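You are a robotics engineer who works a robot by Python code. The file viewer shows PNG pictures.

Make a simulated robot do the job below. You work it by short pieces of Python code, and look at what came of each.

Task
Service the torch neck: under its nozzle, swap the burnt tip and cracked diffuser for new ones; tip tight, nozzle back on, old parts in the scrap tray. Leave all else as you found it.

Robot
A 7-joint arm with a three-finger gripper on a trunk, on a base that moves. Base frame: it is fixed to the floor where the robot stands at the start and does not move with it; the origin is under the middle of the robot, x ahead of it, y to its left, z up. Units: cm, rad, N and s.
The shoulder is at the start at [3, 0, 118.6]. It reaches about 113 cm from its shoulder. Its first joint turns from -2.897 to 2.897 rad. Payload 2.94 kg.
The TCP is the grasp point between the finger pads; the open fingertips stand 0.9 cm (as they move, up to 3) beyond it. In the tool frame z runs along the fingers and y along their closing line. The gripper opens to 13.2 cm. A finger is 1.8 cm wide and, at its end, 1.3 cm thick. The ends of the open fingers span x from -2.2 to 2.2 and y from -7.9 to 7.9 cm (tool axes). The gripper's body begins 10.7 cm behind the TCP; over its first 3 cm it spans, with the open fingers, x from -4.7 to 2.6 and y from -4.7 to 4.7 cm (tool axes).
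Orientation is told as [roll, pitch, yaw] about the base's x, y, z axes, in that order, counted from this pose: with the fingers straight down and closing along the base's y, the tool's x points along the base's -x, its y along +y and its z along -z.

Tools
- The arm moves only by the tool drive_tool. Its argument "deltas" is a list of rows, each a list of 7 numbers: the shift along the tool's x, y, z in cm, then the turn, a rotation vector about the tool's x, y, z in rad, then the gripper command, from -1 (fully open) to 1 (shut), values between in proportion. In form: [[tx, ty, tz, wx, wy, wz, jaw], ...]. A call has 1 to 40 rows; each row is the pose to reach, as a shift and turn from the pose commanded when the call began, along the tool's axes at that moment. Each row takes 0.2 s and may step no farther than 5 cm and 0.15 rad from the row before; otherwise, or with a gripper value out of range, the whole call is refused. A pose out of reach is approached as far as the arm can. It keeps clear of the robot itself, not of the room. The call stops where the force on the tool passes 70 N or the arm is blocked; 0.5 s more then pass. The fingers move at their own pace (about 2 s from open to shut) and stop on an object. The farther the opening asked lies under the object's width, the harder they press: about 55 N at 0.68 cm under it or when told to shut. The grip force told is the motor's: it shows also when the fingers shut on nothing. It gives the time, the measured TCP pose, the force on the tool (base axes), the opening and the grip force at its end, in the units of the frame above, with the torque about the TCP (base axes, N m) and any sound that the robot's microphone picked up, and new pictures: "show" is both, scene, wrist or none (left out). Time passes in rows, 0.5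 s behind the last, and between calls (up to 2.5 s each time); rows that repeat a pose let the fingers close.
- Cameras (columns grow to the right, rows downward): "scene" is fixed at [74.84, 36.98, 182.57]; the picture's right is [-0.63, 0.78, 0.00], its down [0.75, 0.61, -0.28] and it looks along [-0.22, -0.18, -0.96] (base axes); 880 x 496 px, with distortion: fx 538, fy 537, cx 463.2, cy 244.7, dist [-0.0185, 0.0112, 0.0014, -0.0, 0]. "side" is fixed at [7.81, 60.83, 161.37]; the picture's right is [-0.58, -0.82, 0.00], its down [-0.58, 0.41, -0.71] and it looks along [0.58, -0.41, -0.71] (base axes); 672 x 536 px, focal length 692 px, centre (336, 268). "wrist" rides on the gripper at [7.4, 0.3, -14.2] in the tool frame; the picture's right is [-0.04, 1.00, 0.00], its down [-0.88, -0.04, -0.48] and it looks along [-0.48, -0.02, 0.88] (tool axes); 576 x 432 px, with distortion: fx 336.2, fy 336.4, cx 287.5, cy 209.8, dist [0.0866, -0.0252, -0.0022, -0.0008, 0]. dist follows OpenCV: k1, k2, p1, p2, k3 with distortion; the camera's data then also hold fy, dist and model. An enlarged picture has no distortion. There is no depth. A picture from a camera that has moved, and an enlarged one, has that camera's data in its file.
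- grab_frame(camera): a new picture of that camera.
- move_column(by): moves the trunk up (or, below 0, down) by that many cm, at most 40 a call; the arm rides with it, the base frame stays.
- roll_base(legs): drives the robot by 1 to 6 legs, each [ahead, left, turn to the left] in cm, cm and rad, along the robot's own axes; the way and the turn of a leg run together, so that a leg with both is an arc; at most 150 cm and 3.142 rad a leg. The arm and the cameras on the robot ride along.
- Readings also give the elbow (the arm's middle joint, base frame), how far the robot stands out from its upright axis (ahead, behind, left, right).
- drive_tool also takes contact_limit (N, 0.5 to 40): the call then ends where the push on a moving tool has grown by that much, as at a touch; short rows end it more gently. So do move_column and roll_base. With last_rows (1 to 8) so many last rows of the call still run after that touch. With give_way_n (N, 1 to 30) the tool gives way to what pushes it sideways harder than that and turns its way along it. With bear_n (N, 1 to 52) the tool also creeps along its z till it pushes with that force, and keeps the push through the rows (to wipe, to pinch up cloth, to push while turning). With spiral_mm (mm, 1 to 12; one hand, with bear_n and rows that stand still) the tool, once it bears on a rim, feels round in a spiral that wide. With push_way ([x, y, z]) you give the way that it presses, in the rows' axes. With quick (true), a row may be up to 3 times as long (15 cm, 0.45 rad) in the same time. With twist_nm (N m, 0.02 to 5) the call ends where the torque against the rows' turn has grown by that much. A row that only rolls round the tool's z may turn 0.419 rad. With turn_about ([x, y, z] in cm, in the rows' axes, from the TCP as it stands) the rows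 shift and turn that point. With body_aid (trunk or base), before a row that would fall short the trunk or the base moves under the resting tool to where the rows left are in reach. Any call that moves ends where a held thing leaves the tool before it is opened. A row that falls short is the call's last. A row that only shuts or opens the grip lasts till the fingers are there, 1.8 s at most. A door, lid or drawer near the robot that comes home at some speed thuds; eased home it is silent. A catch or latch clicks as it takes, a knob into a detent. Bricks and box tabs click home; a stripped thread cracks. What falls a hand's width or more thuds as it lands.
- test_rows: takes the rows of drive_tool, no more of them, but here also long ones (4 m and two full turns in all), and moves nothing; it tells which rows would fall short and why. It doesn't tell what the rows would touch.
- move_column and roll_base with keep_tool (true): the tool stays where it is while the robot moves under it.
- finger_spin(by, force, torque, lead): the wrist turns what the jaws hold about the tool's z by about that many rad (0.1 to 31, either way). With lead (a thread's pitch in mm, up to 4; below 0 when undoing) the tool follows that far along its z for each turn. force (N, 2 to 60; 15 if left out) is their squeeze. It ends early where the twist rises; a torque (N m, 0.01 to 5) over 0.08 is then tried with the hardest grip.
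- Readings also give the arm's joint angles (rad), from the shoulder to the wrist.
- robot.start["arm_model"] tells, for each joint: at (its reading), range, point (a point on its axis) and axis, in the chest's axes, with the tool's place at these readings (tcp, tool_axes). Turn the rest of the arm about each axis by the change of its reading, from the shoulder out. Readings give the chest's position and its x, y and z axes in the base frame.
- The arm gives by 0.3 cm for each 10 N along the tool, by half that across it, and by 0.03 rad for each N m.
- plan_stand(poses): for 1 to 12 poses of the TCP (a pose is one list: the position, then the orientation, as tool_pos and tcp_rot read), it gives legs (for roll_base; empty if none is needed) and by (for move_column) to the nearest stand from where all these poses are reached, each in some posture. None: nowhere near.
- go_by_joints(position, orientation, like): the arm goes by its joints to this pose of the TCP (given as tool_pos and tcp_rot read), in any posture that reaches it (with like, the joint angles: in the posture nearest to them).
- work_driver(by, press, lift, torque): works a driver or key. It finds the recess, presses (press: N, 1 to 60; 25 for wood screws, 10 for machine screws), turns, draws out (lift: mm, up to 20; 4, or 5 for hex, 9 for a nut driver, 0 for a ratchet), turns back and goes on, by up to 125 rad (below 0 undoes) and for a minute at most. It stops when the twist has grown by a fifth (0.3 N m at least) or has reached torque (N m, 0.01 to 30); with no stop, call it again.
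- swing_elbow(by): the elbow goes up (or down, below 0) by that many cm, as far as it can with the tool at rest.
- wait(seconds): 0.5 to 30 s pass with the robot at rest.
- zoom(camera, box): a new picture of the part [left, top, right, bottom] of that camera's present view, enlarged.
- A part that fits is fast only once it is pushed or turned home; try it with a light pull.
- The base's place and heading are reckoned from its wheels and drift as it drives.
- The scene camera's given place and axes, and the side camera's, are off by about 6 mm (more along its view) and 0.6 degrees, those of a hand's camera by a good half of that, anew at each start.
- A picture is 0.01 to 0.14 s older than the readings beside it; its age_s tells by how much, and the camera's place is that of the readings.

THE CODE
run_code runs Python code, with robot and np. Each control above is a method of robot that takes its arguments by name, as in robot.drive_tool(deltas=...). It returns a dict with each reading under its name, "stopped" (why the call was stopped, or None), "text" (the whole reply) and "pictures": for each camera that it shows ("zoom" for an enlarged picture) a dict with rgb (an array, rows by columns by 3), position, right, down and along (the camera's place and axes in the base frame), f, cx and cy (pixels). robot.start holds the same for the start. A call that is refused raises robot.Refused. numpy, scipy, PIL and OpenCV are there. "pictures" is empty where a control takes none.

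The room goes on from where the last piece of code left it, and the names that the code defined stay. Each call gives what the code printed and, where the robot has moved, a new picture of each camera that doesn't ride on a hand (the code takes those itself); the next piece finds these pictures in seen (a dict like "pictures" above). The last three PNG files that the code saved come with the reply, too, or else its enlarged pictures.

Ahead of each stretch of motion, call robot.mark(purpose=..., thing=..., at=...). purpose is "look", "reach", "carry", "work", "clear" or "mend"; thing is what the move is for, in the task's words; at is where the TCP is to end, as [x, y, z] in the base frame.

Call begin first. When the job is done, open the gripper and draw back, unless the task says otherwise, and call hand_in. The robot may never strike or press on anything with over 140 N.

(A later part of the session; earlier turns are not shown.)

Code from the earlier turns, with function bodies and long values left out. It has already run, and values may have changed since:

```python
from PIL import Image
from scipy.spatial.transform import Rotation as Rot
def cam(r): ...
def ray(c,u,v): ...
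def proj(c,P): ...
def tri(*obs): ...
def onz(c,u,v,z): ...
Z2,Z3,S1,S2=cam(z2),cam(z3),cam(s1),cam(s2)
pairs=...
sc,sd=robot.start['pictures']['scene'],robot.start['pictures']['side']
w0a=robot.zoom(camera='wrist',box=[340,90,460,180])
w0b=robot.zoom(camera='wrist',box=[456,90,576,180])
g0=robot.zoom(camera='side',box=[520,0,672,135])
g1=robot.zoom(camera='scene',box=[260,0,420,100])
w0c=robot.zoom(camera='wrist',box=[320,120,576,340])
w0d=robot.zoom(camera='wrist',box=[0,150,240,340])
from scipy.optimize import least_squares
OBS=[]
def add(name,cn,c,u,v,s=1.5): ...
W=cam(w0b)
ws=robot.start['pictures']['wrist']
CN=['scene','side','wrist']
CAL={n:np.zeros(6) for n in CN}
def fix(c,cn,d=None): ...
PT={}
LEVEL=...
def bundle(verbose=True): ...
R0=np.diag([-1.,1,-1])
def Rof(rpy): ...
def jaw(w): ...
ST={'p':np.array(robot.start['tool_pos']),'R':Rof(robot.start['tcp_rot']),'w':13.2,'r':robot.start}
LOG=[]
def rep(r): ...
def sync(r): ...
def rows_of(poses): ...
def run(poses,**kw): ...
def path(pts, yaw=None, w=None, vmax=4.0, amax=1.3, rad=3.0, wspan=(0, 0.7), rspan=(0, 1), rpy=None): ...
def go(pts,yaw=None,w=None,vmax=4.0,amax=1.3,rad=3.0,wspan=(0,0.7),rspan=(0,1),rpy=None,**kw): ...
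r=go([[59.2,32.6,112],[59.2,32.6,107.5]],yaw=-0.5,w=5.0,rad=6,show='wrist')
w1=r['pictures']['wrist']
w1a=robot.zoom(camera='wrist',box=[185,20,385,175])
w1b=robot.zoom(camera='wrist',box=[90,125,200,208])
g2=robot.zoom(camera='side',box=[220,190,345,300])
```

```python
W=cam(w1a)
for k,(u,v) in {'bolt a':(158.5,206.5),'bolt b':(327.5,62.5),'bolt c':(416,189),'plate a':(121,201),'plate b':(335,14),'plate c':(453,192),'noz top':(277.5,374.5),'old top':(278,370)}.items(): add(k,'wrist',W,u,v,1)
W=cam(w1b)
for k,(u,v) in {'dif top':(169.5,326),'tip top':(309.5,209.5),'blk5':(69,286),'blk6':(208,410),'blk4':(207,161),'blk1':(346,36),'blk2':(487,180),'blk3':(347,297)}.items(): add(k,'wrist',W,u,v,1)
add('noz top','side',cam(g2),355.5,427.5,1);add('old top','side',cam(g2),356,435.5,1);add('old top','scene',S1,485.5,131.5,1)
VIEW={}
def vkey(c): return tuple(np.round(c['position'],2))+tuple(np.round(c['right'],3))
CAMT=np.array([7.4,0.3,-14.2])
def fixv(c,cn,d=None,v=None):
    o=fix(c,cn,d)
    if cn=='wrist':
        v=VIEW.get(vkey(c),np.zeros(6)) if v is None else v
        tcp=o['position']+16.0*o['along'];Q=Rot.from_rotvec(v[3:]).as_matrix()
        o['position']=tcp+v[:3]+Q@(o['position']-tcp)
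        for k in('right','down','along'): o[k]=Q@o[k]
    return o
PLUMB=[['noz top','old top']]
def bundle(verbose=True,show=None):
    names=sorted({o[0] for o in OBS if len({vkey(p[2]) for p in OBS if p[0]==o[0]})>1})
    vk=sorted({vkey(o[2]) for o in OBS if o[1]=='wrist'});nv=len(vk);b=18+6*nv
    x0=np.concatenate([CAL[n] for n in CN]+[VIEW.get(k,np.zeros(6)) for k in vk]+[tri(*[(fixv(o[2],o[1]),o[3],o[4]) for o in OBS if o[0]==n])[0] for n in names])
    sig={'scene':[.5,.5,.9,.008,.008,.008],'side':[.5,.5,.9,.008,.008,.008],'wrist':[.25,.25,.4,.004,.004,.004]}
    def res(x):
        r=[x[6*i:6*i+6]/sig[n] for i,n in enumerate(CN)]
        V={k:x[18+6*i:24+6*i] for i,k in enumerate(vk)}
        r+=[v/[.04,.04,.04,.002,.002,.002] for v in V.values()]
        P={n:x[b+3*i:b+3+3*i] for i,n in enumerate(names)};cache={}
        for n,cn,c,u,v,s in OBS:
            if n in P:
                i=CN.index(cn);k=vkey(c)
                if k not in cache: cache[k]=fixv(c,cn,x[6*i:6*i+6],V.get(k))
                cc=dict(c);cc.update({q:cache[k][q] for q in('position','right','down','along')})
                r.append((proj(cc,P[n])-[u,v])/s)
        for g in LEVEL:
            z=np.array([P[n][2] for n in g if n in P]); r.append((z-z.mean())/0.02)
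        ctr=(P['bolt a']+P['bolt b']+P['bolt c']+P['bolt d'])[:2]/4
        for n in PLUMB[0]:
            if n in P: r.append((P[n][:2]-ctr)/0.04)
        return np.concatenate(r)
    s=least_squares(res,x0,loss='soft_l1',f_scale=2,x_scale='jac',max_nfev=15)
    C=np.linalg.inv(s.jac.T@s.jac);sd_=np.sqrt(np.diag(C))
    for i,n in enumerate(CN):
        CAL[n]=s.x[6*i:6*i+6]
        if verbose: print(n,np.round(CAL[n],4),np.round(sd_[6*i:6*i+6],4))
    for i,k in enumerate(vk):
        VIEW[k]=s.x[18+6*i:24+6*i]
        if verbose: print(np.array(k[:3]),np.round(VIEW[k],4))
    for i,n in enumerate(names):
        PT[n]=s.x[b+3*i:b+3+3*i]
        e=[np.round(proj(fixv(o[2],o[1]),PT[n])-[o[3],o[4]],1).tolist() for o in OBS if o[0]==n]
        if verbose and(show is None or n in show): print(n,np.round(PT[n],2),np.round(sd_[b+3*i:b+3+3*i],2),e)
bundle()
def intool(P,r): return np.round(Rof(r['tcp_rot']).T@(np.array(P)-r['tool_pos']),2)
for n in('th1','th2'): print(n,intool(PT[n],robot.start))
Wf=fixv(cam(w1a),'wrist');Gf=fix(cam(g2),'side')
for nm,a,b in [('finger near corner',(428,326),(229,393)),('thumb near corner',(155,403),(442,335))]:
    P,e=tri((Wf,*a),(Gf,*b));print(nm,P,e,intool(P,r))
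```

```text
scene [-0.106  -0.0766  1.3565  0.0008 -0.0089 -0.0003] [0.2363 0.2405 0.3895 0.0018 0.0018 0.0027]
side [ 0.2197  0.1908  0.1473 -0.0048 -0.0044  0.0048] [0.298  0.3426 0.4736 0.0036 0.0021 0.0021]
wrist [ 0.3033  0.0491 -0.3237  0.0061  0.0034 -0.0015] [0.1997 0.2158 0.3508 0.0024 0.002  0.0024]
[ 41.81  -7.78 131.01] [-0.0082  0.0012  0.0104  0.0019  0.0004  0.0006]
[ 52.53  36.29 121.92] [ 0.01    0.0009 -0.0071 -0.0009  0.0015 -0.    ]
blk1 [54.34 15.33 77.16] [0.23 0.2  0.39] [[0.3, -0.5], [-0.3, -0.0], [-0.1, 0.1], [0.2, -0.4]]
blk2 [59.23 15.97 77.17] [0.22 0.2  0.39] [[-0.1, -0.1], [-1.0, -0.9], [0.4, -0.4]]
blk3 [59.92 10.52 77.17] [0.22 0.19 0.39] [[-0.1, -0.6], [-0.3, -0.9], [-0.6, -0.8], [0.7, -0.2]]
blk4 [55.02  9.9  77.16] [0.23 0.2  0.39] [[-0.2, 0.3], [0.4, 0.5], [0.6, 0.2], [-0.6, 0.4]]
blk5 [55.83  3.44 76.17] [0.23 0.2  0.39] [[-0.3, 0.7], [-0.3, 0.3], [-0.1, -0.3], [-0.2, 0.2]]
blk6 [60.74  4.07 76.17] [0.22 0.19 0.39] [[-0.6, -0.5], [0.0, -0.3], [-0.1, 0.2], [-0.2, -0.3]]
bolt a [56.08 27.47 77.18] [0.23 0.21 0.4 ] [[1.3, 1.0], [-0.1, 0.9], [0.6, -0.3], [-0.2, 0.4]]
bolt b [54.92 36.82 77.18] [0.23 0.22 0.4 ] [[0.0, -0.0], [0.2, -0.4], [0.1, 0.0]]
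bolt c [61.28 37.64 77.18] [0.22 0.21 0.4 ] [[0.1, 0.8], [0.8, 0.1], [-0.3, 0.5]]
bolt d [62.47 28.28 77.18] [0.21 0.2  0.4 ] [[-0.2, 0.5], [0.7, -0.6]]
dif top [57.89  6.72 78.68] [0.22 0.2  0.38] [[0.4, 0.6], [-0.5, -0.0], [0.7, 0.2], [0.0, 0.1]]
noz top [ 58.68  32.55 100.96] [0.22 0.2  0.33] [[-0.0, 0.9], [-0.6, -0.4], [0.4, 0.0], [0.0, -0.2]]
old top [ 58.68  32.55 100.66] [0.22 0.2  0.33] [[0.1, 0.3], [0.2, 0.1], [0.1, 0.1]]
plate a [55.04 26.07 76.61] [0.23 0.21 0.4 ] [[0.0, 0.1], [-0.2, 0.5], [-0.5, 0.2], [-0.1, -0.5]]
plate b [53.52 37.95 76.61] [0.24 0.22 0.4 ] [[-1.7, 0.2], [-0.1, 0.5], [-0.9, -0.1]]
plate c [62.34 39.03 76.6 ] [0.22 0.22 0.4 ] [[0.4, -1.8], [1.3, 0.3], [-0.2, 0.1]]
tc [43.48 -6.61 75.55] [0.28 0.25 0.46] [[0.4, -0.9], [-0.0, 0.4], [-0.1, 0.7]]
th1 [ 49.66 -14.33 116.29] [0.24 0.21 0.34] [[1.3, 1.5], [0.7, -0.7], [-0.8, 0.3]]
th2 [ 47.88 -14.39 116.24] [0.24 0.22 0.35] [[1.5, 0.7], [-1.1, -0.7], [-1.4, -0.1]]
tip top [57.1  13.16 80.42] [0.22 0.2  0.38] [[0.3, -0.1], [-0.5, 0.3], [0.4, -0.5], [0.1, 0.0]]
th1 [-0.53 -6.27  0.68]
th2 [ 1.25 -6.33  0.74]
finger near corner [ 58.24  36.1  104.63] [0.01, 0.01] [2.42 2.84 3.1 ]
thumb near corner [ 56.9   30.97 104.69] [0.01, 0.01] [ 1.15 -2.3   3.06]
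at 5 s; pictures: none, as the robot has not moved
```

```python
TOOLPT={}
r0=robot.start; r1=r
TOOLPT['th1']=(r0,cam(w0d),[-0.88,-6.6,0.9],[.05,.05,.08]);TOOLPT['th2']=(r0,cam(w0d),[0.88,-6.6,0.9],[.05,.05,.08])
for nm,uv,x in [('f1',(275,53),2.18),('f2',(265,116),0.42),('f3',(259,152),-0.42),('f4',(250,213),-2.18)]:
    add(nm,'wrist',cam(w0c),*uv,2);TOOLPT[nm]=(r0,cam(w0c),[x,6.6,0.9],[.06,.05,.08])
add('f5','wrist',cam(w1a),427,326,2);add('f5','side',cam(g2),229,393,2);TOOLPT['f5']=(r1,cam(w1a),[2.18,2.55,3.0],[.06,.05,.3])
add('th3','wrist',cam(w1a),156,403,2);add('th3','side',cam(g2),441,335,2);TOOLPT['th3']=(r1,cam(w1a),[0.88,-2.55,3.0],[.05,.05,.3])
def bundle(verbose=True,show=None):
    names=sorted({o[0] for o in OBS if o[0] in TOOLPT or len({vkey(p[2]) for p in OBS if p[0]==o[0]})>1})
    vk=sorted({vkey(o[2]) for o in OBS if o[1]=='wrist'}|{vkey(t[1]) for t in TOOLPT.values()});nv=len(vk);b=18+6*nv
    def init(n):
        if n in TOOLPT: t=TOOLPT[n];return np.array(t[0]['tool_pos'])+Rof(t[0]['tcp_rot'])@t[2]
        return tri(*[(fixv(o[2],o[1]),o[3],o[4]) for o in OBS if o[0]==n])[0]
    x0=np.concatenate([CAL[n] for n in CN]+[VIEW.get(k,np.zeros(6)) for k in vk]+[init(n) for n in names])
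    sig={'scene':[.5,.5,.9,.008,.008,.008],'side':[.5,.5,.9,.008,.008,.008],'wrist':[.25,.25,.4,.004,.004,.004]}
    def res(x):
        r=[x[6*i:6*i+6]/sig[n] for i,n in enumerate(CN)]
        V={k:x[18+6*i:24+6*i] for i,k in enumerate(vk)}
        r+=[v/[.04,.04,.04,.002,.002,.002] for v in V.values()]
        P={n:x[b+3*i:b+3+3*i] for i,n in enumerate(names)};cache={}
        for n,cn,c,u,v,s in OBS:
            if n in P:
                i=CN.index(cn);k=vkey(c)
                if k not in cache: cache[k]=fixv(c,cn,x[6*i:6*i+6],V.get(k))
                cc=dict(c);cc.update({q:cache[k][q] for q in('position','right','down','along')})
                r.append((proj(cc,P[n])-[u,v])/s)
        for n,(rd,c,q,s) in TOOLPT.items():
            v=V[vkey(c)];Rm=Rot.from_rotvec(v[3:]).as_matrix()@Rof(rd['tcp_rot'])
            r.append((Rm.T@(P[n]-rd['tool_pos']-v[:3])-q)/s)
        for g in LEVEL:
            z=np.array([P[n][2] for n in g if n in P]); r.append((z-z.mean())/0.02)
        ctr=(P['bolt a']+P['bolt b']+P['bolt c']+P['bolt d'])[:2]/4
        for n in PLUMB[0]:
            if n in P: r.append((P[n][:2]-ctr)/0.04)
        return np.concatenate(r)
    s=least_squares(res,x0,loss='soft_l1',f_scale=2,x_scale='jac',max_nfev=15)
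    C=np.linalg.inv(s.jac.T@s.jac);sd_=np.sqrt(np.diag(C))
    for i,n in enumerate(CN):
        CAL[n]=s.x[6*i:6*i+6]
        if verbose: print(n,np.round(CAL[n],4),np.round(sd_[6*i:6*i+6],4))
    for i,k in enumerate(vk):
        VIEW[k]=s.x[18+6*i:24+6*i]
        if verbose: print(np.array(k[:3]),np.round(VIEW[k],4))
    for i,n in enumerate(names):
        PT[n]=s.x[b+3*i:b+3+3*i]
        e=[np.round(proj(fixv(o[2],o[1]),PT[n])-[o[3],o[4]],1).tolist() for o in OBS if o[0]==n]
        if verbose and(show is None or n in show): print(n,np.round(PT[n],2),np.round(sd_[b+3*i:b+3+3*i],2),e)
bundle()
def onaxis(c,u,v,xy,rad=0):
    # height where the ray meets the near side of an upright cylinder, and the ray's sideways miss
    o,d=ray(c,u,v);h=d[:2]/np.linalg.norm(d[:2]);q=np.array(xy[:2])-o[:2]
    t=(q@h-rad)/np.linalg.norm(d[:2]);return round(o[2]+t*d[2],2),round(float(h[0]*q[1]-h[1]*q[0]),2)
AX=PT['noz top'][:2];Zf=fix(Z2,'side')
print('nozzle sides',onaxis(Zf,273,110,AX),onaxis(Zf,334,105,AX))
print('nozzle bottom',onaxis(Zf,309,189,AX,1.35),'ring bottom',onaxis(Zf,310,203,AX,1.35),'cone start',onaxis(Zf,303,108,AX,1.35))
print('table',onaxis(Zf,292,511,PT['plate b']))
Zf=fix(Z3,'side')
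print('table',onaxis(Zf,252,481,PT['blk1']))
print('tip',onaxis(Zf,228,310,PT['tip top']),onaxis(Zf,281,313,PT['tip top']),onaxis(Zf,251,352,PT['tip top'],.6),onaxis(Zf,230,274,PT['tip top']))
print('dif',onaxis(Zf,391,185,PT['dif top']),onaxis(Zf,471,193,PT['dif top']),onaxis(Zf,424,250,PT['dif top'],1.0),onaxis(Zf,411,155,PT['dif top']),onaxis(Zf,459,160,PT['dif top']))
```

```text
scene [-0.3962 -0.0679  1.6633  0.0015 -0.0096 -0.0041] [0.158  0.1574 0.1482 0.0017 0.0017 0.0018]
side [ 0.5251  0.1236  0.7433 -0.0031 -0.006   0.0034] [0.1817 0.2537 0.2019 0.0029 0.002  0.0017]
wrist [ 0.0539  0.258  -0.1513  0.0052  0.0049 -0.004 ] [0.0463 0.0486 0.0734 0.0021 0.0019 0.002 ]
[ 41.81  -7.78 131.01] [-0.0179  0.0012  0.0194  0.0022  0.0003  0.0006]
[ 52.53  36.29 121.92] [ 0.0187  0.004  -0.0154 -0.0009  0.0016  0.0004]
blk1 [54.54 15.05 77.29] [0.07 0.06 0.16] [[0.4, -0.5], [-0.2, 0.1], [-0.2, 0.2], [0.2, -0.4]]
blk2 [59.41 15.7  77.29] [0.07 0.06 0.16] [[-0.2, 0.0], [-1.1, -0.9], [0.4, -0.3]]
blk3 [60.12 10.27 77.29] [0.07 0.07 0.16] [[-0.3, -0.6], [-0.3, -1.0], [-0.6, -0.9], [0.7, -0.2]]
blk4 [55.24  9.64 77.29] [0.07 0.07 0.16] [[-0.1, 0.1], [0.5, 0.5], [0.7, 0.3], [-0.5, 0.4]]
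blk5 [56.07  3.21 76.3 ] [0.07 0.08 0.16] [[-0.2, 0.6], [-0.2, 0.2], [-0.1, -0.2], [-0.1, 0.2]]
blk6 [60.95  3.84 76.29] [0.07 0.08 0.16] [[-0.8, -0.5], [-0.1, -0.5], [-0.1, 0.2], [-0.1, -0.3]]
bolt a [56.23 27.15 77.34] [0.07 0.06 0.18] [[1.3, 0.9], [-0.0, 0.9], [0.7, -0.3], [-0.3, 0.5]]
bolt b [55.05 36.46 77.34] [0.07 0.07 0.18] [[0.1, -0.0], [0.1, -0.3], [0.0, -0.0]]
bolt c [61.38 37.3  77.34] [0.08 0.07 0.18] [[0.0, 0.9], [0.7, 0.1], [-0.3, 0.5]]
bolt d [62.6  27.98 77.34] [0.07 0.07 0.18] [[-0.1, 0.4], [0.6, -0.5]]
dif top [58.1   6.48 78.79] [0.07 0.07 0.16] [[0.4, 0.5], [-0.4, -0.2], [0.6, 0.2], [0.1, 0.1]]
f1 [ 46.97  -1.47 116.11] [0.06 0.06 0.08] [[0.5, -0.7]]
f2 [ 48.64  -1.45 116.06] [0.07 0.06 0.08] [[-0.1, 1.7]]
f3 [ 49.55  -1.47 116.09] [0.06 0.06 0.08] [[0.4, -0.3]]
f4 [ 51.32  -1.46 116.11] [0.06 0.06 0.08] [[0.2, -0.6]]
f5 [ 58.33  35.75 104.64] [0.06 0.05 0.12] [[-0.6, -0.3], [0.0, -0.4]]
noz top [ 58.8   32.22 100.95] [0.06 0.05 0.11] [[-0.1, 1.0], [-0.5, -0.5], [0.3, 0.1], [-0.1, -0.1]]
old top [ 58.8   32.22 100.66] [0.06 0.05 0.11] [[0.1, 0.4], [0.1, 0.2], [0.1, 0.0]]
plate a [55.2  25.75 76.77] [0.07 0.06 0.18] [[0.0, -0.0], [-0.1, 0.6], [-0.3, 0.2], [-0.2, -0.4]]
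plate b [53.65 37.58 76.77] [0.08 0.07 0.18] [[-1.6, 0.2], [-0.1, 0.7], [-1.0, -0.1]]
plate c [62.43 38.68 76.76] [0.09 0.08 0.18] [[0.2, -1.6], [1.2, 0.3], [-0.3, 0.1]]
tc [43.79 -6.85 75.64] [0.13 0.15 0.3 ] [[0.5, -0.8], [0.1, 0.4], [-0.0, 0.8]]
th1 [ 50.   -14.65 116.1 ] [0.06 0.06 0.08] [[0.2, 2.3], [0.7, 0.1], [-1.6, -0.4]]
th2 [ 48.22 -14.67 116.09] [0.06 0.06 0.08] [[1.2, 1.3], [-1.5, -0.7], [-0.8, 0.6]]
th3 [ 57.04  30.65 104.67] [0.06 0.05 0.11] [[0.1, -0.1], [1.0, -0.3]]
tip top [57.3  12.9  80.53] [0.06 0.06 0.15] [[0.3, -0.2], [-0.4, 0.2], [0.3, -0.6], [0.1, 0.0]]
nozzle sides (np.float64(97.35), -1.3) (np.float64(97.34), 1.38)
nozzle bottom (np.float64(93.36), -0.02) ring bottom (np.float64(92.38), -0.03) cone start (np.float64(98.76), 0.01)
table (np.float64(75.94), 0.08)
table (np.float64(75.94), 0.03)
tip (np.float64(78.05), -0.62) (np.float64(78.17), 0.66) (np.float64(77.28), 0.04) (np.float64(79.41), -0.66)
dif (np.float64(77.53), -0.99) (np.float64(77.69), 1.0) (np.float64(76.4), 0.05) (np.float64(78.75), -0.6) (np.float64(78.83), 0.58)
at 5 s; pictures: none, as the robot has not moved
```

```python
AX=np.array([58.8,32.22])
sync(r)
robot.mark(purpose='reach',thing='nozzle',at=[58.8,32.22,98.8])
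r=go([[*AX,104.5],[*AX,98.8]],yaw=-0.5,w=3.8,vmax=2.0)
r2=r
w2a=robot.zoom(camera='wrist',box=[160,90,420,290])
g3=robot.zoom(camera='side',box=[225,250,350,350])
```

```text
time: 6.4 | tool_pos: [59.04, 32.1, 98.79] | tcp_rot: [0.003, -0.001, -0.497] | contact_force: [1.4, 0.6, 0.0] | moment: [-0.01, 0.02, 0.01] | gripper_width: 3.73 | gripper_force: 0.1 | joint angles: [-0.522, 0.464, 0.405, 1.414, 0.002, 0.852, 1.018] | joints allow a turn about the tool's z of: [1.92, -4.014]
at 6 s; pictures: scene, side, 023_zoom.png, 024_zoom.png
```

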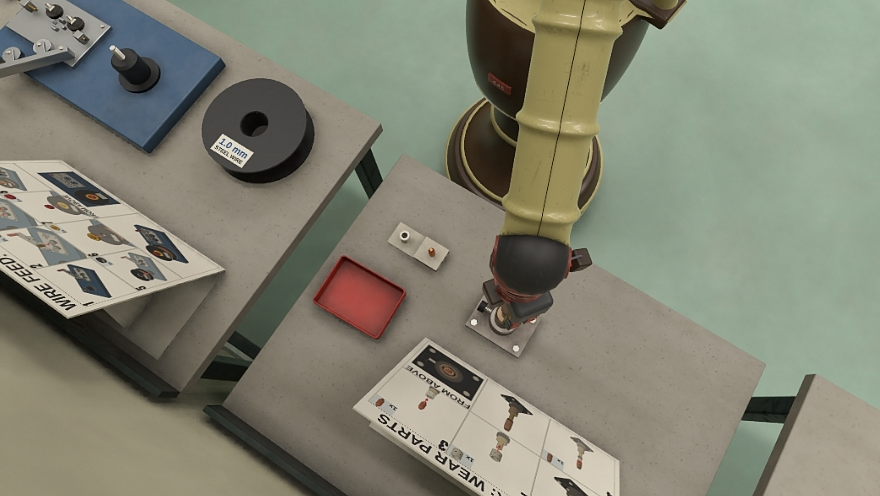

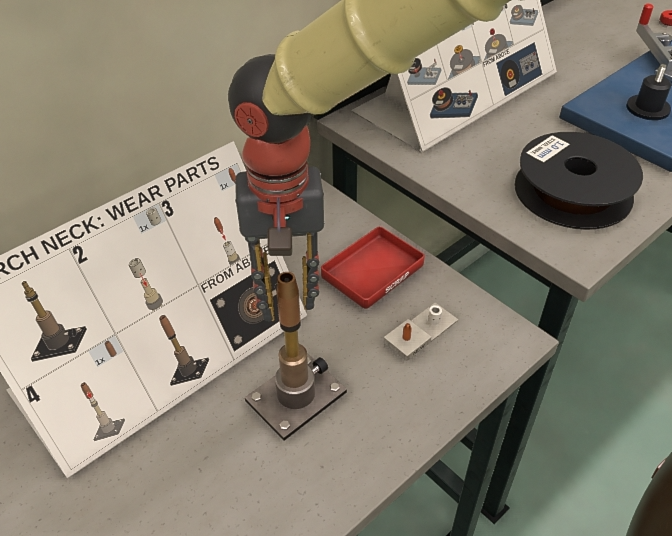

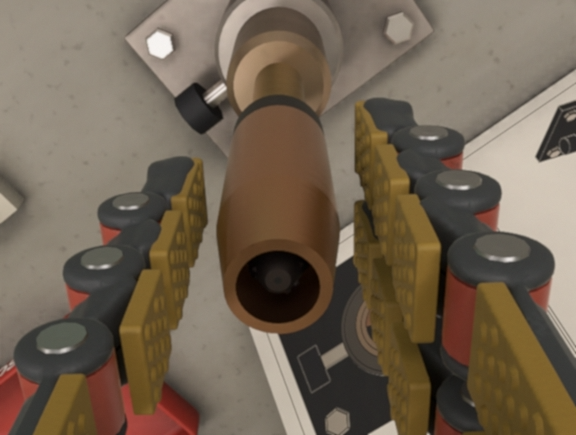

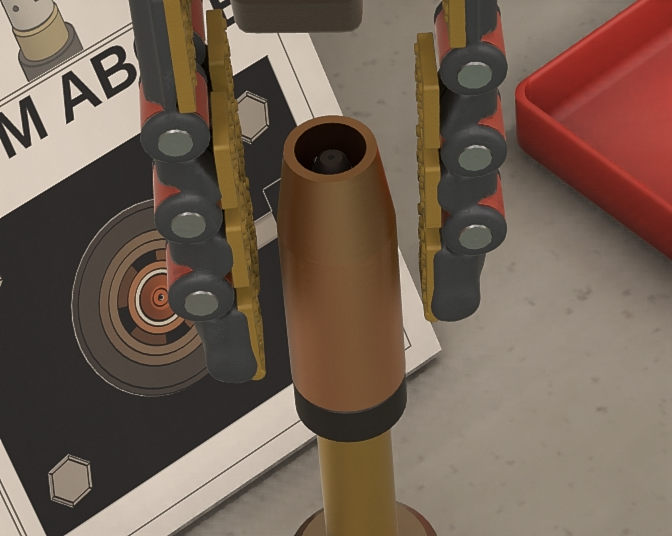

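```python
W=cam(w2a)
for k,(u,v) in {'bolt a':(160,43.5),'bolt c':(398.5,27),'plate a':(125.5,38),'plate c':(433,30),'noz top':(277.5,285),'old top':(278,279)}.items(): add(k,'wrist',W,u,v,1)
add('f6','wrist',W,356,102,2);add('f6','side',cam(g3),265,379,2);TOOLPT['f6']=(r2,W,[2.18,1.9,3.0],[.06,.05,.3])
add('th4','wrist',W,202,159,2);add('th4','side',cam(g3),425,321,2);TOOLPT['th4']=(r2,W,[0.88,-1.9,3.0],[.05,.05,.3])
bundle(show=['noz top','old top','f6','th4','f5','th3','bolt a','tip top','dif top'])
for n in('f6','th4','noz top'): print(n,intool(PT[n],r2))
print(r2['text'])
```

```text
scene [-0.3544 -0.0756  1.5061  0.001  -0.0099 -0.0046] [0.1576 0.1551 0.1476 0.0016 0.0017 0.0017]
side [ 0.5935  0.078   0.5265 -0.0043 -0.007   0.0024] [0.1764 0.2478 0.1926 0.0028 0.0019 0.0016]
wrist [ 0.0164  0.3    -0.1747  0.0058  0.005  -0.0049] [0.0407 0.0467 0.0706 0.002  0.0016 0.0018]
[ 41.81  -7.78 131.01] [-0.0185 -0.0027  0.0164  0.0018  0.0006  0.0005]
[ 52.5   36.09 112.88] [ 0.0131 -0.0683  0.0276 -0.0005  0.0003 -0.0001]
[ 52.53  36.29 121.92] [ 0.0062  0.0903 -0.0446 -0.      0.0012  0.0003]
bolt a [56.23 27.2  77.17] [0.06 0.06 0.16] [[1.2, 1.1], [0.1, 1.0], [0.6, -0.4], [-0.2, 0.4], [-0.3, 0.3]]
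dif top [58.12  6.46 78.65] [0.06 0.07 0.14] [[0.4, 0.5], [-0.5, -0.2], [0.7, 0.1], [0.1, 0.1]]
f5 [ 58.33  35.81 104.6 ] [0.06 0.06 0.11] [[-0.1, -0.7], [-0.1, -0.5]]
f6 [58.04 34.88 95.43] [0.07 0.06 0.13] [[-2.6, 1.9], [0.7, -0.2]]
noz top [ 58.8   32.27 100.89] [0.05 0.05 0.1 ] [[-0.1, 1.1], [-0.5, -0.5], [0.6, -0.4], [-0.1, 0.2], [-0.3, 0.7]]
old top [ 58.8   32.27 100.61] [0.05 0.05 0.1 ] [[0.5, 0.3], [-0.2, -0.1], [0.0, 0.1], [-0.5, -0.3]]
th3 [ 57.02  30.71 104.66] [0.05 0.06 0.11] [[0.7, -0.7], [0.6, -0.7]]
th4 [57.38 30.86 95.41] [0.05 0.06 0.12] [[-0.2, 2.0], [2.0, 0.3]]
tip top [57.31 12.9  80.4 ] [0.06 0.06 0.14] [[0.3, -0.2], [-0.4, 0.1], [0.3, -0.6], [0.1, 0.0]]
f6 [2.21 1.96 3.36]
th4 [ 0.87 -1.89  3.38]
noz top [ 0.29  0.04 -2.1 ]
time: 6.4
tool_pos: [59.04, 32.1, 98.79]
tcp_rot: [0.003, -0.001, -0.497]
contact_force: [1.4, 0.6, 0.0]
moment: [-0.01, 0.02, 0.01]
gripper_width: 3.73
gripper_force: 0.1
joint angles: [-0.522, 0.464, 0.405, 1.414, 0.002, 0.852, 1.018]
elbow: [28.67, 14.91, 149.95]
joints allow a turn about the tool's z of: [1.92, -4.014]
trunk travel left (down, up): [-25.0, 29.0]
robot x, y, heading: [0.52, -0.06, -0.004]
stands out: [65.4, 27.0, 38.3, 27.0]
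chest position: [0.63, 0.46, 118.52]
chest axes: [[1.0, 0.0, -0.0051], [0.0, 1.0, -0.0035], [0.0051, 0.0035, 1.0]]
at 6 s; pictures: none, as the robot has not moved
```

```python
def tcam(c,rd):
    # wrist picture's camera, in the tool frame
    o=fix(c,'wrist');Rm=Rof(rd['tcp_rot']).T
    o['position']=Rm@(o['position']-rd['tool_pos'])
    for k in('right','down','along'):o[k]=Rm@o[k]
    return o
def onx(c,u,v,x):
    o,d=ray(c,u,v);return np.round(o+d*(x-o[0])/d[0],2)
for c,rd in[(cam(w0c),r0),(cam(w1a),r1),(cam(w2a),r2)]:
    t=tcam(c,rd);print(np.round(t['position'],2),np.round(t['along'],4),np.round(t['right'],4))
print(onx(tcam(cam(w0c),r0),275,53,2.18),onx(tcam(cam(w0d),r0),343,72,.88))
print(onx(tcam(cam(w1a),r1),427,326,2.18),onx(tcam(cam(w1a),r1),156,403,.88))
print(onx(tcam(cam(w2a),r2),356,102,2.18),onx(tcam(cam(w2a),r2),202,159,.88))
def fk(rd):
    m=robot.start['arm_model'];p=np.array(m['tcp']);A=np.array(m['tool_axes']).T
    for i in range(6,-1,-1):
        Q=Rot.from_rotvec(np.array(m['axis'][i])*(rd['joint angles'][i]-m['at'][i])).as_matrix()
        p=m['point'][i]+Q@(p-m['point'][i]);A=Q@A
    C=np.array(rd['chest axes']).T
    return np.round(rd['chest position']+C@p,2),np.round(Rot.from_matrix(C@A@R0).as_euler('xyz'),4)
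for rd in(r0,r1,r2):print(fk(rd),rd['tool_pos'],rd['tcp_rot'])
s4=robot.zoom(camera='scene',box=[460,280,560,345])
```

```text
[  7.18   0.27 -14.32] [-0.471  -0.0156  0.882 ] [-0.0365  0.9993 -0.0019]
[  7.28   0.24 -14.5 ] [-0.4705 -0.0137  0.8823] [-0.0361  0.9993 -0.0037]
[  7.46   0.44 -14.39] [-0.4696 -0.0162  0.8827] [-0.0372  0.9993 -0.0014]
[2.18 6.47 0.7 ] [ 0.88 -6.64  0.88]
[2.18 2.54 2.98] [ 0.88 -2.56  2.99]
[2.18 2.12 3.81] [ 0.88 -1.85  3.64]
(array([ 48.92,  -8.16, 117.38]), array([-0.0008, -0.0046, -0.0002])) [49.14, -8.06, 116.97] [-0.001, 0.002, -0.001]
(array([ 58.7 ,  32.47, 107.92]), array([-0.003 , -0.0053, -0.4965])) [59.0, 32.46, 107.75] [-0.003, -0.004, -0.498]
(array([58.58, 32.24, 99.06]), array([ 0.003 , -0.0021, -0.4975])) [59.04, 32.1, 98.79] [0.003, -0.001, -0.497]
at 6 s; pictures: 026_zoom.png
```

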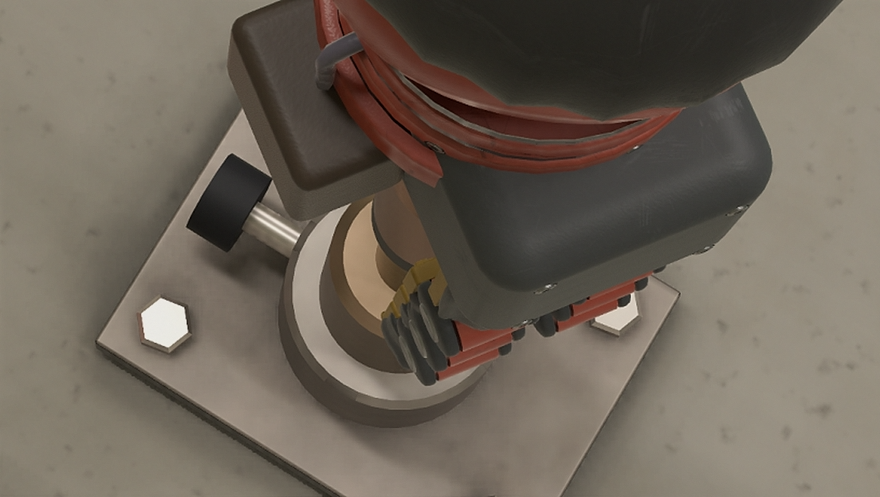

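```python
def Mof(c):
    M=np.array([c['right'],c['down'],c['along']]).T;U,_,Vt=np.linalg.svd(M);return U@Vt
MS=[(cam(w0c),r0),(cam(w1a),r1),(cam(w2a),r2)]
def mount():
    global MM,MT
    MM=Rot.from_matrix([Rof(rd['tcp_rot']).T@Mof(c) for c,rd in MS]).mean().as_matrix()
    T=np.array([(Mof(c)@MM.T).T@(c['position']-np.array(rd['tool_pos'])) for c,rd in MS])
    MT=np.clip(T.mean(0),CAMT-0.04,CAMT+0.04);return T
print(mount(),MT,MM.T)
def cpose(c):
    R=Mof(c)@MM.T
    return {'tool_pos':np.round(c['position']-R@MT,3),'tcp_rot':np.round(Rot.from_matrix(R@R0).as_euler('xyz'),4)}
for c,rd in MS: print(cpose(c),fk(rd))
for n,t in list(TOOLPT.items()): TOOLPT[n]=(cpose(t[1]),)+t[1:]
bundle()
for n in('f6','th4','noz top'): print(n,intool(PT[n],cpose(cam(w2a))))
for n in('f5','th3'): print(n,intool(PT[n],cpose(cam(w1a))))
```

```text
[[  7.34904332   0.25235946 -14.03056581]
 [  7.45410253   0.25510881 -14.20175957]
 [  7.64927589   0.41428672 -14.09030677]] [  7.44         0.30725166 -14.16      ] [[-0.04328765  0.99906262 -0.00026153]
 [-0.87878837 -0.0382009  -0.47568025]
 [-0.47524434 -0.02036124  0.87961823]]
{'tool_pos': array([ 49.231,  -8.115, 116.841]), 'tcp_rot': array([-0.0015,  0.0013, -0.0009])} (array([ 48.92,  -8.16, 117.38]), array([-0.0008, -0.0046, -0.0002]))
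{'tool_pos': array([ 58.963,  32.421, 107.792]), 'tcp_rot': array([-0.0016, -0.0042, -0.4975])} (array([ 58.7 ,  32.47, 107.92]), array([-0.003 , -0.0053, -0.4965]))
{'tool_pos': array([58.907, 32.294, 98.72 ]), 'tcp_rot': array([ 0.0021, -0.0001, -0.4976])} (array([58.58, 32.24, 99.06]), array([ 0.003 , -0.0021, -0.4975]))
scene [-0.3913 -0.0616  1.6697  0.0011 -0.0097 -0.0059] [0.1575 0.1555 0.1497 0.0016 0.0017 0.0017]
side [ 0.6038  0.0233  0.721  -0.0051 -0.007   0.0026] [0.1765 0.2488 0.1953 0.0028 0.0019 0.0016]
wrist [-0.0162  0.2895 -0.0746  0.0063  0.0054 -0.0049] [0.0396 0.0465 0.0691 0.002  0.0017 0.0018]
[ 41.81  -7.78 131.01] [-0.0236  0.0036  0.0201  0.0023  0.0001  0.0005]
[ 52.5   36.09 112.88] [ 0.0176 -0.0806  0.0243 -0.0005  0.0006  0.0001]
[ 52.53  36.29 121.92] [ 0.006   0.0867 -0.0454 -0.0003  0.0012  0.0007]
blk1 [54.55 15.05 77.11] [0.06 0.06 0.14] [[0.4, -0.4], [-0.2, 0.1], [-0.4, 0.2], [0.2, -0.4]]
blk2 [59.42 15.71 77.11] [0.06 0.06 0.14] [[-0.2, 0.1], [-1.1, -0.9], [0.4, -0.3]]
blk3 [60.14 10.27 77.11] [0.06 0.07 0.14] [[-0.3, -0.7], [-0.2, -1.1], [-0.5, -1.0], [0.6, -0.2]]
blk4 [55.25  9.64 77.1 ] [0.06 0.07 0.14] [[-0.1, 0.1], [0.6, 0.5], [0.7, 0.4], [-0.6, 0.4]]
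blk5 [56.1   3.19 76.09] [0.07 0.07 0.15] [[-0.2, 0.7], [-0.2, 0.2], [-0.2, -0.1], [-0.1, 0.2]]
blk6 [60.99  3.83 76.09] [0.07 0.07 0.15] [[-0.8, -0.6], [-0.1, -0.6], [-0.1, 0.1], [-0.1, -0.3]]
bolt a [56.22 27.18 77.17] [0.06 0.06 0.16] [[1.2, 1.1], [0.1, 1.1], [0.8, -0.4], [-0.2, 0.4], [-0.4, 0.4]]
bolt b [55.03 36.49 77.17] [0.06 0.07 0.17] [[0.1, 0.2], [0.0, -0.2], [-0.0, 0.0]]
bolt c [61.36 37.34 77.17] [0.07 0.07 0.17] [[0.2, 1.2], [0.7, -0.1], [-0.5, 0.3], [0.3, 0.4]]
bolt d [62.6  28.   77.17] [0.07 0.07 0.17] [[-0.2, 0.3], [0.4, -0.5]]
dif top [58.13  6.46 78.6 ] [0.06 0.07 0.14] [[0.4, 0.5], [-0.4, -0.2], [0.6, 0.2], [0.1, 0.1]]
f1 [ 47.04  -1.51 115.97] [0.06 0.06 0.08] [[0.0, -0.2]]
f2 [ 48.71  -1.5  115.93] [0.07 0.06 0.08] [[-0.5, 2.0]]
f3 [ 49.63  -1.51 115.96] [0.06 0.06 0.08] [[-0.0, 0.0]]
f4 [ 51.4   -1.51 115.98] [0.06 0.06 0.08] [[-0.2, -0.4]]
f5 [ 58.3   35.77 104.6 ] [0.06 0.06 0.11] [[-0.0, -1.0], [0.3, -0.8]]
f6 [57.94 34.93 95.58] [0.06 0.06 0.12] [[-0.6, -1.1], [-0.3, -0.8]]
noz top [ 58.79  32.24 100.86] [0.05 0.06 0.1 ] [[-0.0, 1.2], [-0.3, -0.7], [0.5, -0.4], [0.0, 0.3], [-0.0, 1.0]]
old top [ 58.8   32.24 100.57] [0.05 0.05 0.1 ] [[0.4, 0.3], [0.0, 0.1], [0.2, -0.0], [-0.3, -0.1]]
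plate a [55.2  25.78 76.61] [0.06 0.06 0.16] [[-0.1, -0.1], [-0.2, 0.7], [-0.2, 0.4], [-0.1, -0.3], [-0.3, -0.2]]
plate b [53.63 37.61 76.61] [0.07 0.07 0.16] [[-1.6, 0.4], [-0.1, 0.8], [-1.0, -0.1]]
plate c [62.42 38.72 76.6 ] [0.07 0.07 0.16] [[0.2, -1.7], [0.9, 0.5], [-0.3, 0.2], [-0.1, -0.4]]
tc [43.8  -6.9  75.44] [0.13 0.15 0.3 ] [[0.6, -0.9], [0.1, 0.4], [-0.0, 0.9]]
th1 [ 50.08 -14.71 115.99] [0.06 0.06 0.08] [[-0.3, 2.7], [0.7, -0.0], [-0.6, -0.3]]
th2 [ 48.29 -14.73 115.98] [0.06 0.06 0.08] [[0.7, 1.7], [-1.5, -0.8], [0.3, 0.8]]
th3 [ 57.01  30.68 104.64] [0.05 0.06 0.11] [[0.1, -0.9], [0.8, -0.8]]
th4 [57.25 30.96 95.62] [0.05 0.06 0.11] [[0.4, -1.1], [0.1, -0.8]]
tip top [57.31 12.9  80.36] [0.06 0.06 0.14] [[0.3, -0.1], [-0.3, 0.2], [0.3, -0.6], [0.1, 0.0]]
f6 [2.11 1.84 3.14]
th4 [ 0.82 -1.97  3.09]
noz top [ 0.08 -0.1  -2.14]
f5 [2.19 2.63 3.18]
th3 [ 0.9  -2.46  3.15]
at 6 s; pictures: none, as the robot has not moved
```

```python
AX=np.array([58.8,32.24])
ST['p']=np.array([58.92,32.21,98.74])
robot.mark(purpose='reach',thing='nozzle',at=[*AX,98.74])
p=np.array([*AX,98.74])
r=run([(p,ST['R'],3.0),(p,ST['R'],2.0),(p,ST['R'],2.0),(p,ST['R'],2.0)])
r3=r
w3a=robot.zoom(camera='wrist',box=[160,90,420,290])
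g4=robot.zoom(camera='side',box=[225,250,350,350])
print(cpose(cam(w3a)))
```

```text
time: 8.0 | tool_pos: [58.75, 32.31, 98.71] | tcp_rot: [0.003, 0.004, -0.499] | contact_force: [-0.5, -3.7, -0.8] | mean force: [-0.09, -2.48, 0.29] | moment: [-0.13, 0.01, -0.01] | gripper_width: 2.66 | gripper_force: 41.1 | joint angles: [-0.522, 0.464, 0.405, 1.414, 0.003, 0.855, 1.018] | joints allow a turn about the tool's z of: [1.92, -4.014]
{'tool_pos': array([58.787, 32.258, 98.919]), 'tcp_rot': array([ 0.0022,  0.0028, -0.4986])}
at 8 s; pictures: scene, side, 028_zoom.png, 029_zoom.png
```

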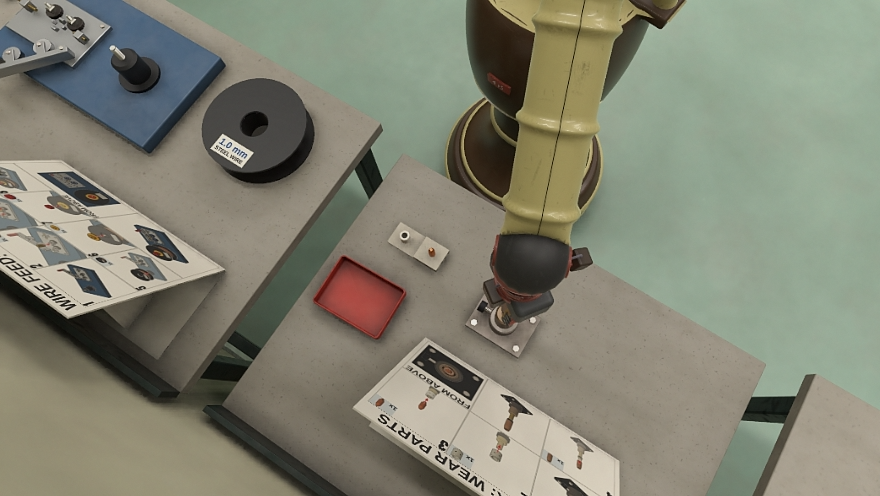

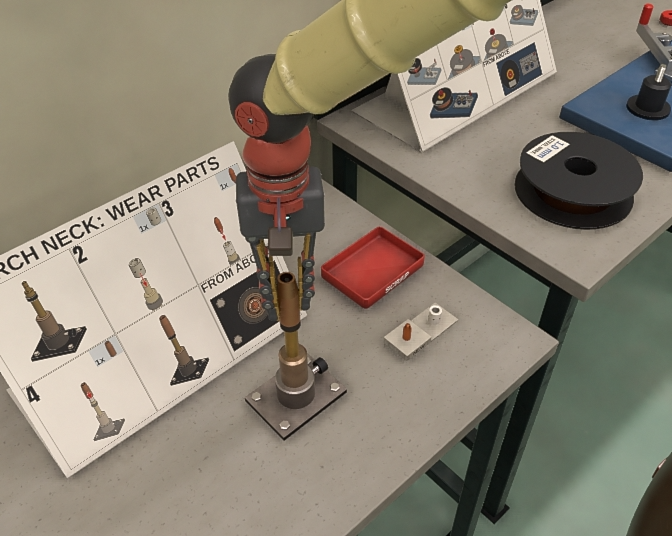

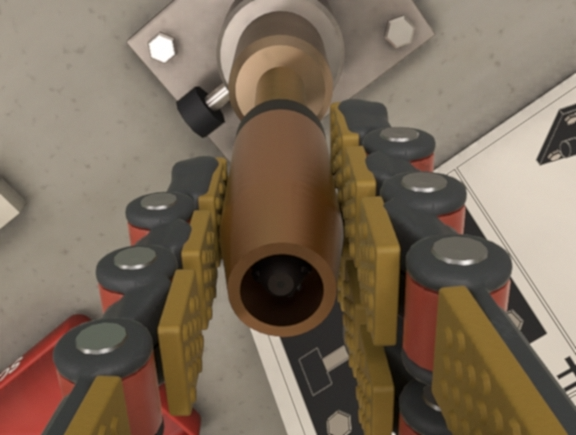

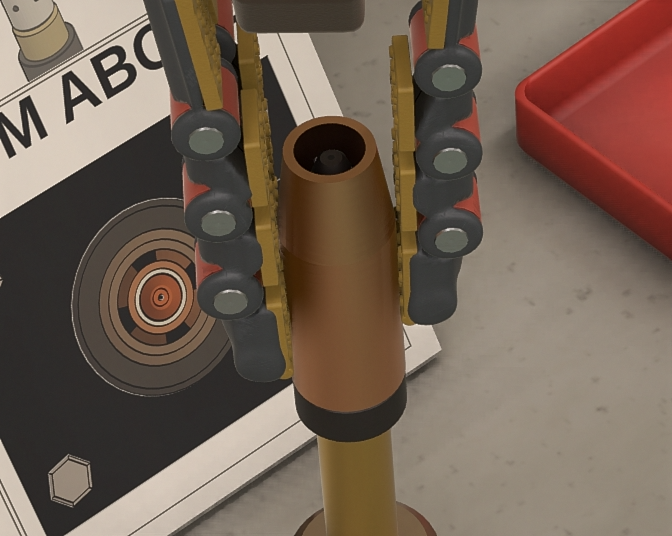

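```python
robot.mark(purpose='work',thing='nozzle',at=[*AX,108.0])
r=go([[*AX,108.0]],vmax=0.6,amax=0.2,contact_limit=35)
r4=r
w4a=robot.zoom(camera='wrist',box=[160,90,420,290])
g5=robot.zoom(camera='side',box=[225,240,350,340])
print(cpose(cam(w4a)))
```

```text
time: 13.2 | tool_pos: [58.54, 32.28, 108.17] | tcp_rot: [0.003, 0.003, -0.497] | contact_force: [0.1, -0.6, -1.3] | moment: [0.0, -0.02, 0.0] | gripper_width: 2.66 | gripper_force: 47.7 | joint angles: [-0.524, 0.382, 0.339, 1.401, 0.003, 1.012, 1.019] | joints allow a turn about the tool's z of: [1.92, -4.014] | heard: pop
{'tool_pos': array([ 58.697,  32.182, 108.119]), 'tcp_rot': array([ 0.0032,  0.0014, -0.497 ])}
at 13 s; pictures: scene, side, 032_zoom.png, 033_zoom.png
```

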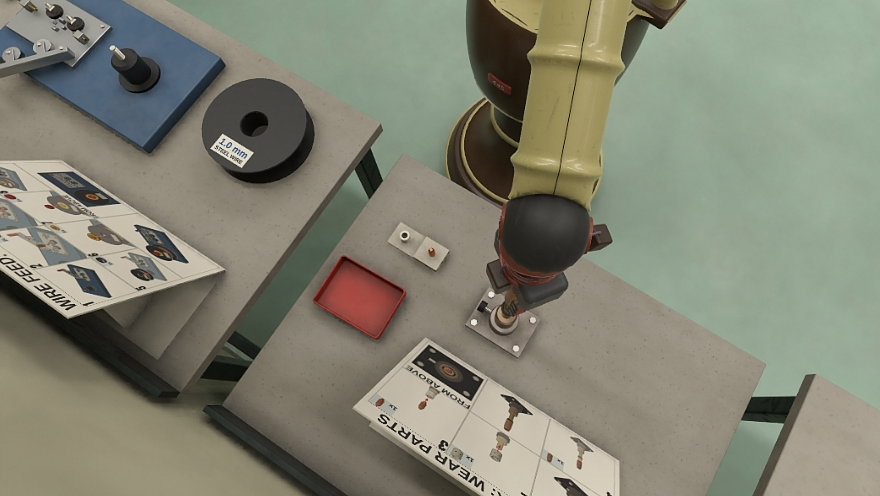

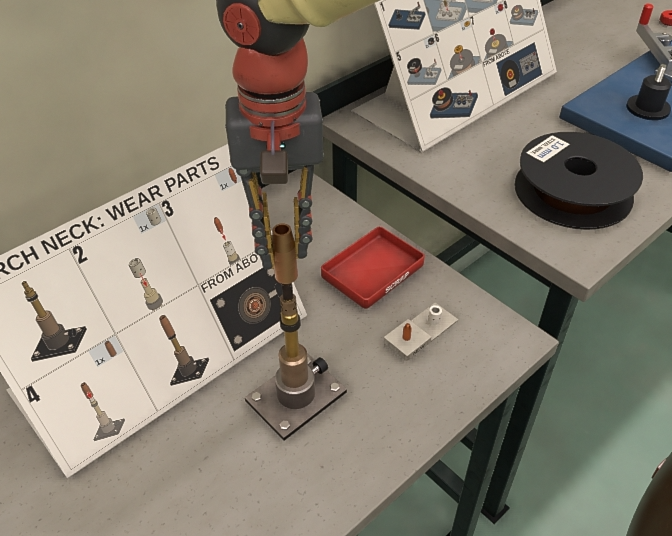

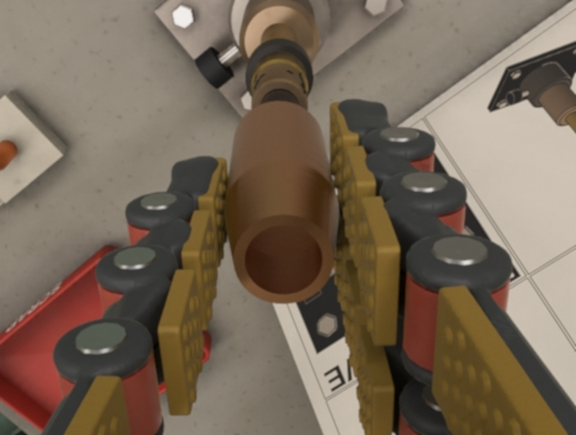

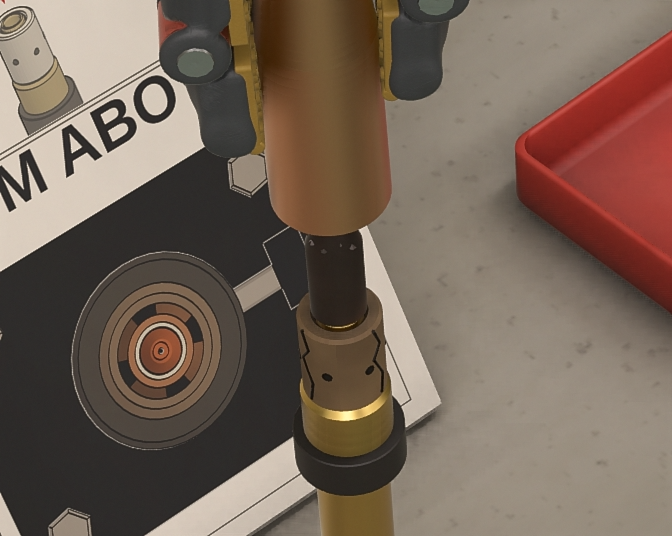

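```python
G=fix(cam(g5),'side')
print('nozzle bottom',onaxis(G,332,236,AX,1.33))
print('tip shoulder',onaxis(G,340,326,AX,0.65),'dif top',onaxis(G,342,341,AX,0.92),'dif bottom',onaxis(G,346,411,AX,1.0),'ring top',onaxis(G,349,458,AX,1.1),onaxis(G,350,466,AX,1.35))
print('seat',onaxis(G,302,410,AX),onaxis(G,392,405,AX))
for c,uv in[(cam(w3a),(281,289)),(cam(w4a),(283,257))]:
    t=tcam(c,cpose(c));print(onx(t,*uv,0))
g6=robot.zoom(camera='side',box=[225,205,350,305])
```

```text
nozzle bottom (np.float64(101.16), -0.03)
tip shoulder (np.float64(97.43), -0.02) dif top (np.float64(97.21), 0.0) dif bottom (np.float64(94.85), -0.04) ring top (np.float64(93.26), -0.07) (np.float64(93.26), -0.06)
seat (np.float64(93.89), -1.08) (np.float64(93.78), 1.06)
[ 0.    0.02 -2.  ]
[ 0.    0.07 -0.68]
at 13 s; pictures: 035_zoom.png
```

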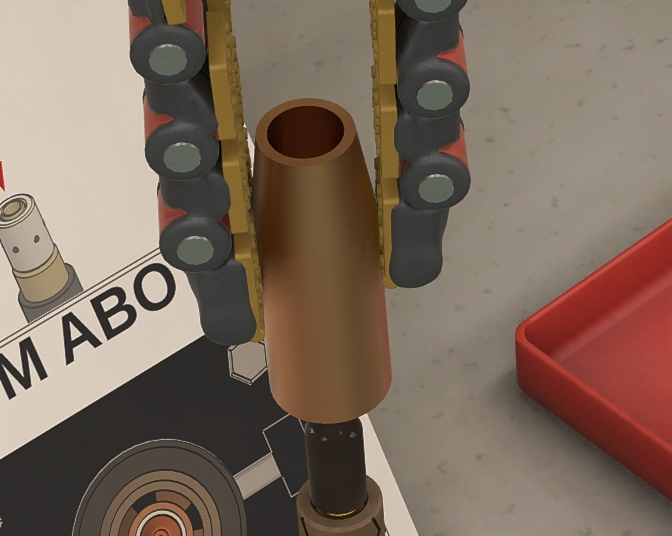

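```python
print(tri((fix(cam(g6),'side'),306,132),(fix(cam(w4a),'wrist'),283,257)),onaxis(fix(cam(g6),'side'),306,132,AX))
NP=np.array([51.0,45.0])
robot.mark(purpose='carry',thing='nozzle',at=[*NP,82.6])
r=go([[*AX,110.0],[*NP,108.5],[*NP,83.7]],rad=5,vmax=3.5)
r=go([[*NP,82.0]],vmax=0.2,amax=0.2,contact_limit=3)
r5=r
w5a=robot.zoom(camera='wrist',box=[160,90,420,290])
u,v=proj(fix(sd,'side'),[*NP,80]);g7=robot.zoom(camera='side',box=[int(u-62),int(v-50),int(u+63),int(v+50)])
print(cpose(cam(w5a)))
```

```text
(array([ 58.82,  32.24, 108.65]), [0.05, 0.05]) (np.float64(108.66), -0.06)
time: 17.1 | tool_pos: [51.06, 45.25, 83.89] | tcp_rot: [0.003, 0.003, -0.497] | contact_force: [-0.2, -0.1, -1.0] | moment: [-0.03, 0.05, 0.0] | gripper_width: 2.66 | gripper_force: 47.1 | joint angles: [-0.754, 0.679, 0.487, 1.307, 0.005, 0.66, 1.25] | joints allow a turn about the tool's z of: [1.745, -4.189]
time: 19.7 | tool_pos: [51.07, 45.33, 82.59] | tcp_rot: [0.003, 0.001, -0.5] | contact_force: [0.0, 0.3, 0.2] | moment: [0.05, -0.02, 0.0] | gripper_width: 2.66 | gripper_force: 47.2 | joint angles: [-0.754, 0.696, 0.492, 1.299, 0.005, 0.642, 1.248] | joints allow a turn about the tool's z of: [1.745, -4.189] | stopped in row 11: the force on the tool changed by as much as was asked; the commanded pose now lies on the row's line, as far along as the tool got
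{'tool_pos': array([50.997, 45.103, 82.632]), 'tcp_rot': array([ 0.0049, -0.0004, -0.4982])}
at 20 s; pictures: scene, side, 038_zoom.png, 039_zoom.png
```

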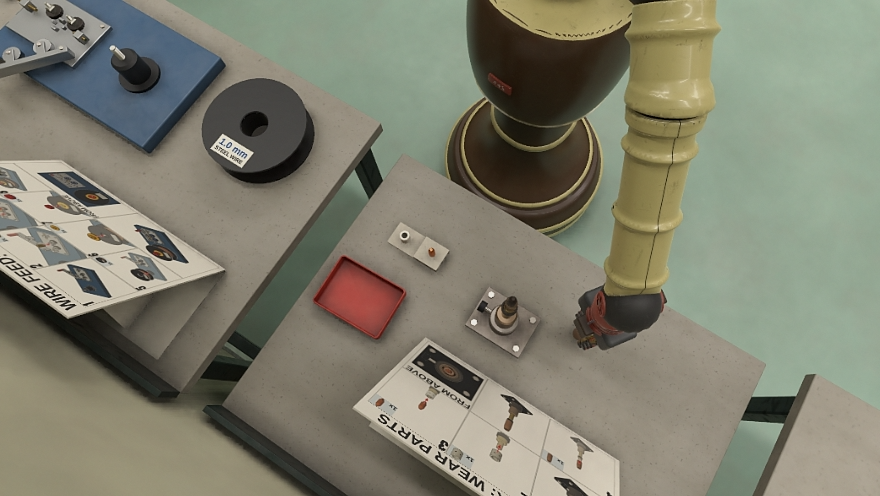

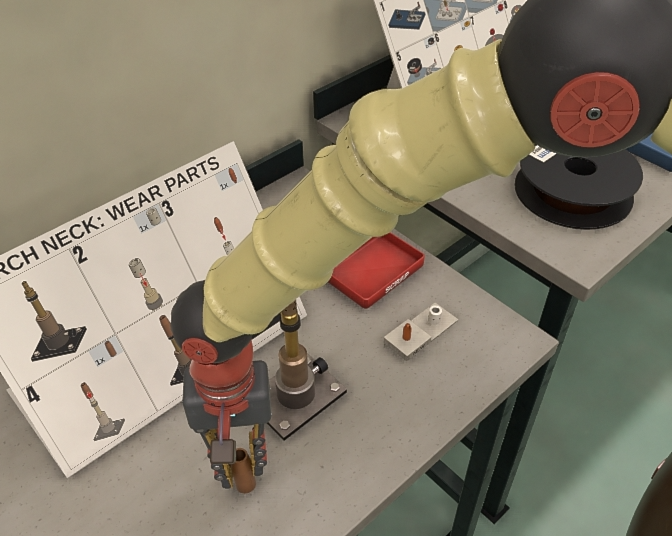

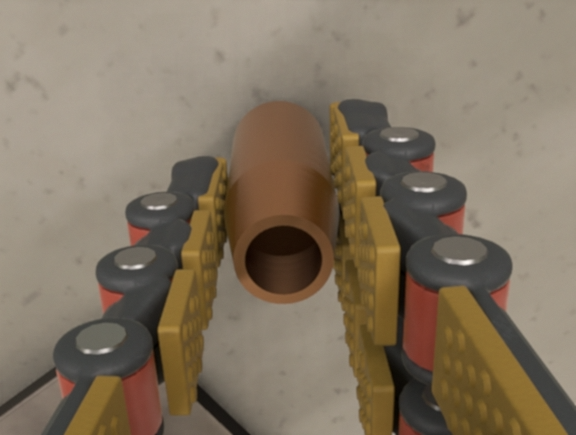

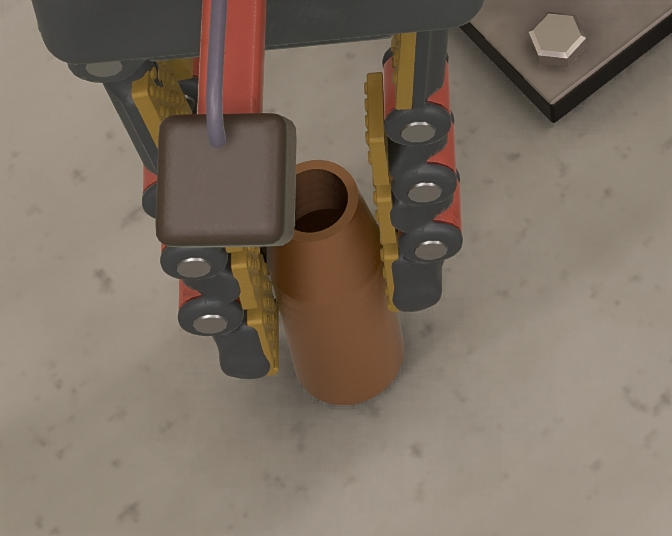

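```python
def best(r,c):
    q=cpose(c);ST['p']=(np.array(r['tool_pos'])+q['tool_pos'])/2;ST['R']=Rof((np.array(r['tcp_rot'])+q['tcp_rot'])/2)
best(r5,cam(w5a));ST['p'][1]-=0.05;print(ST['p'])
p=ST['p'].copy()
robot.mark(purpose='clear',thing='nozzle',at=[p[0],p[1],90.0])
r=run([(p,ST['R'],3.0),(p,ST['R'],4.2)])
robot.mark(purpose='reach',thing='burnt tip',at=[*AX,100.9])
r=go([[p[0],p[1],107.5],[*AX,107.5],[*AX,100.9]],yaw=-0.5,w=2.8,wspan=(0.35,0.7),rad=4,vmax=3.0)
r6=r
w6a=robot.zoom(camera='wrist',box=[200,70,380,205])
g8=robot.zoom(camera='side',box=[225,240,350,340])
print(cpose(cam(w6a)))
```

```text
[51.0335 45.1665 82.611 ]
time: 20.8 | tool_pos: [51.02, 45.31, 82.58] | tcp_rot: [0.001, 0.002, -0.497] | contact_force: [-0.4, 1.1, 0.7] | mean force: [0.06, -0.09, 0.15] | moment: [0.02, 0.02, 0.0] | gripper_width: 4.24 | gripper_force: 0.0 | joint angles: [-0.754, 0.698, 0.492, 1.297, 0.005, 0.648, 1.25] | joints allow a turn about the tool's z of: [1.745, -4.189]
time: 25.5 | tool_pos: [58.76, 32.23, 100.89] | tcp_rot: [-0.002, -0.001, -0.498] | contact_force: [0.3, -0.5, 0.5] | moment: [0.0, 0.05, -0.03] | gripper_width: 2.73 | gripper_force: 0.0 | joint angles: [-0.524, 0.431, 0.412, 1.401, -0.002, 0.892, 1.023] | joints allow a turn about the tool's z of: [1.92, -4.014]
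{'tool_pos': array([ 58.677,  32.221, 100.896]), 'tcp_rot': array([-0.0013, -0.0007, -0.4986])}
at 26 s; pictures: scene, side, 043_zoom.png, 044_zoom.png
```

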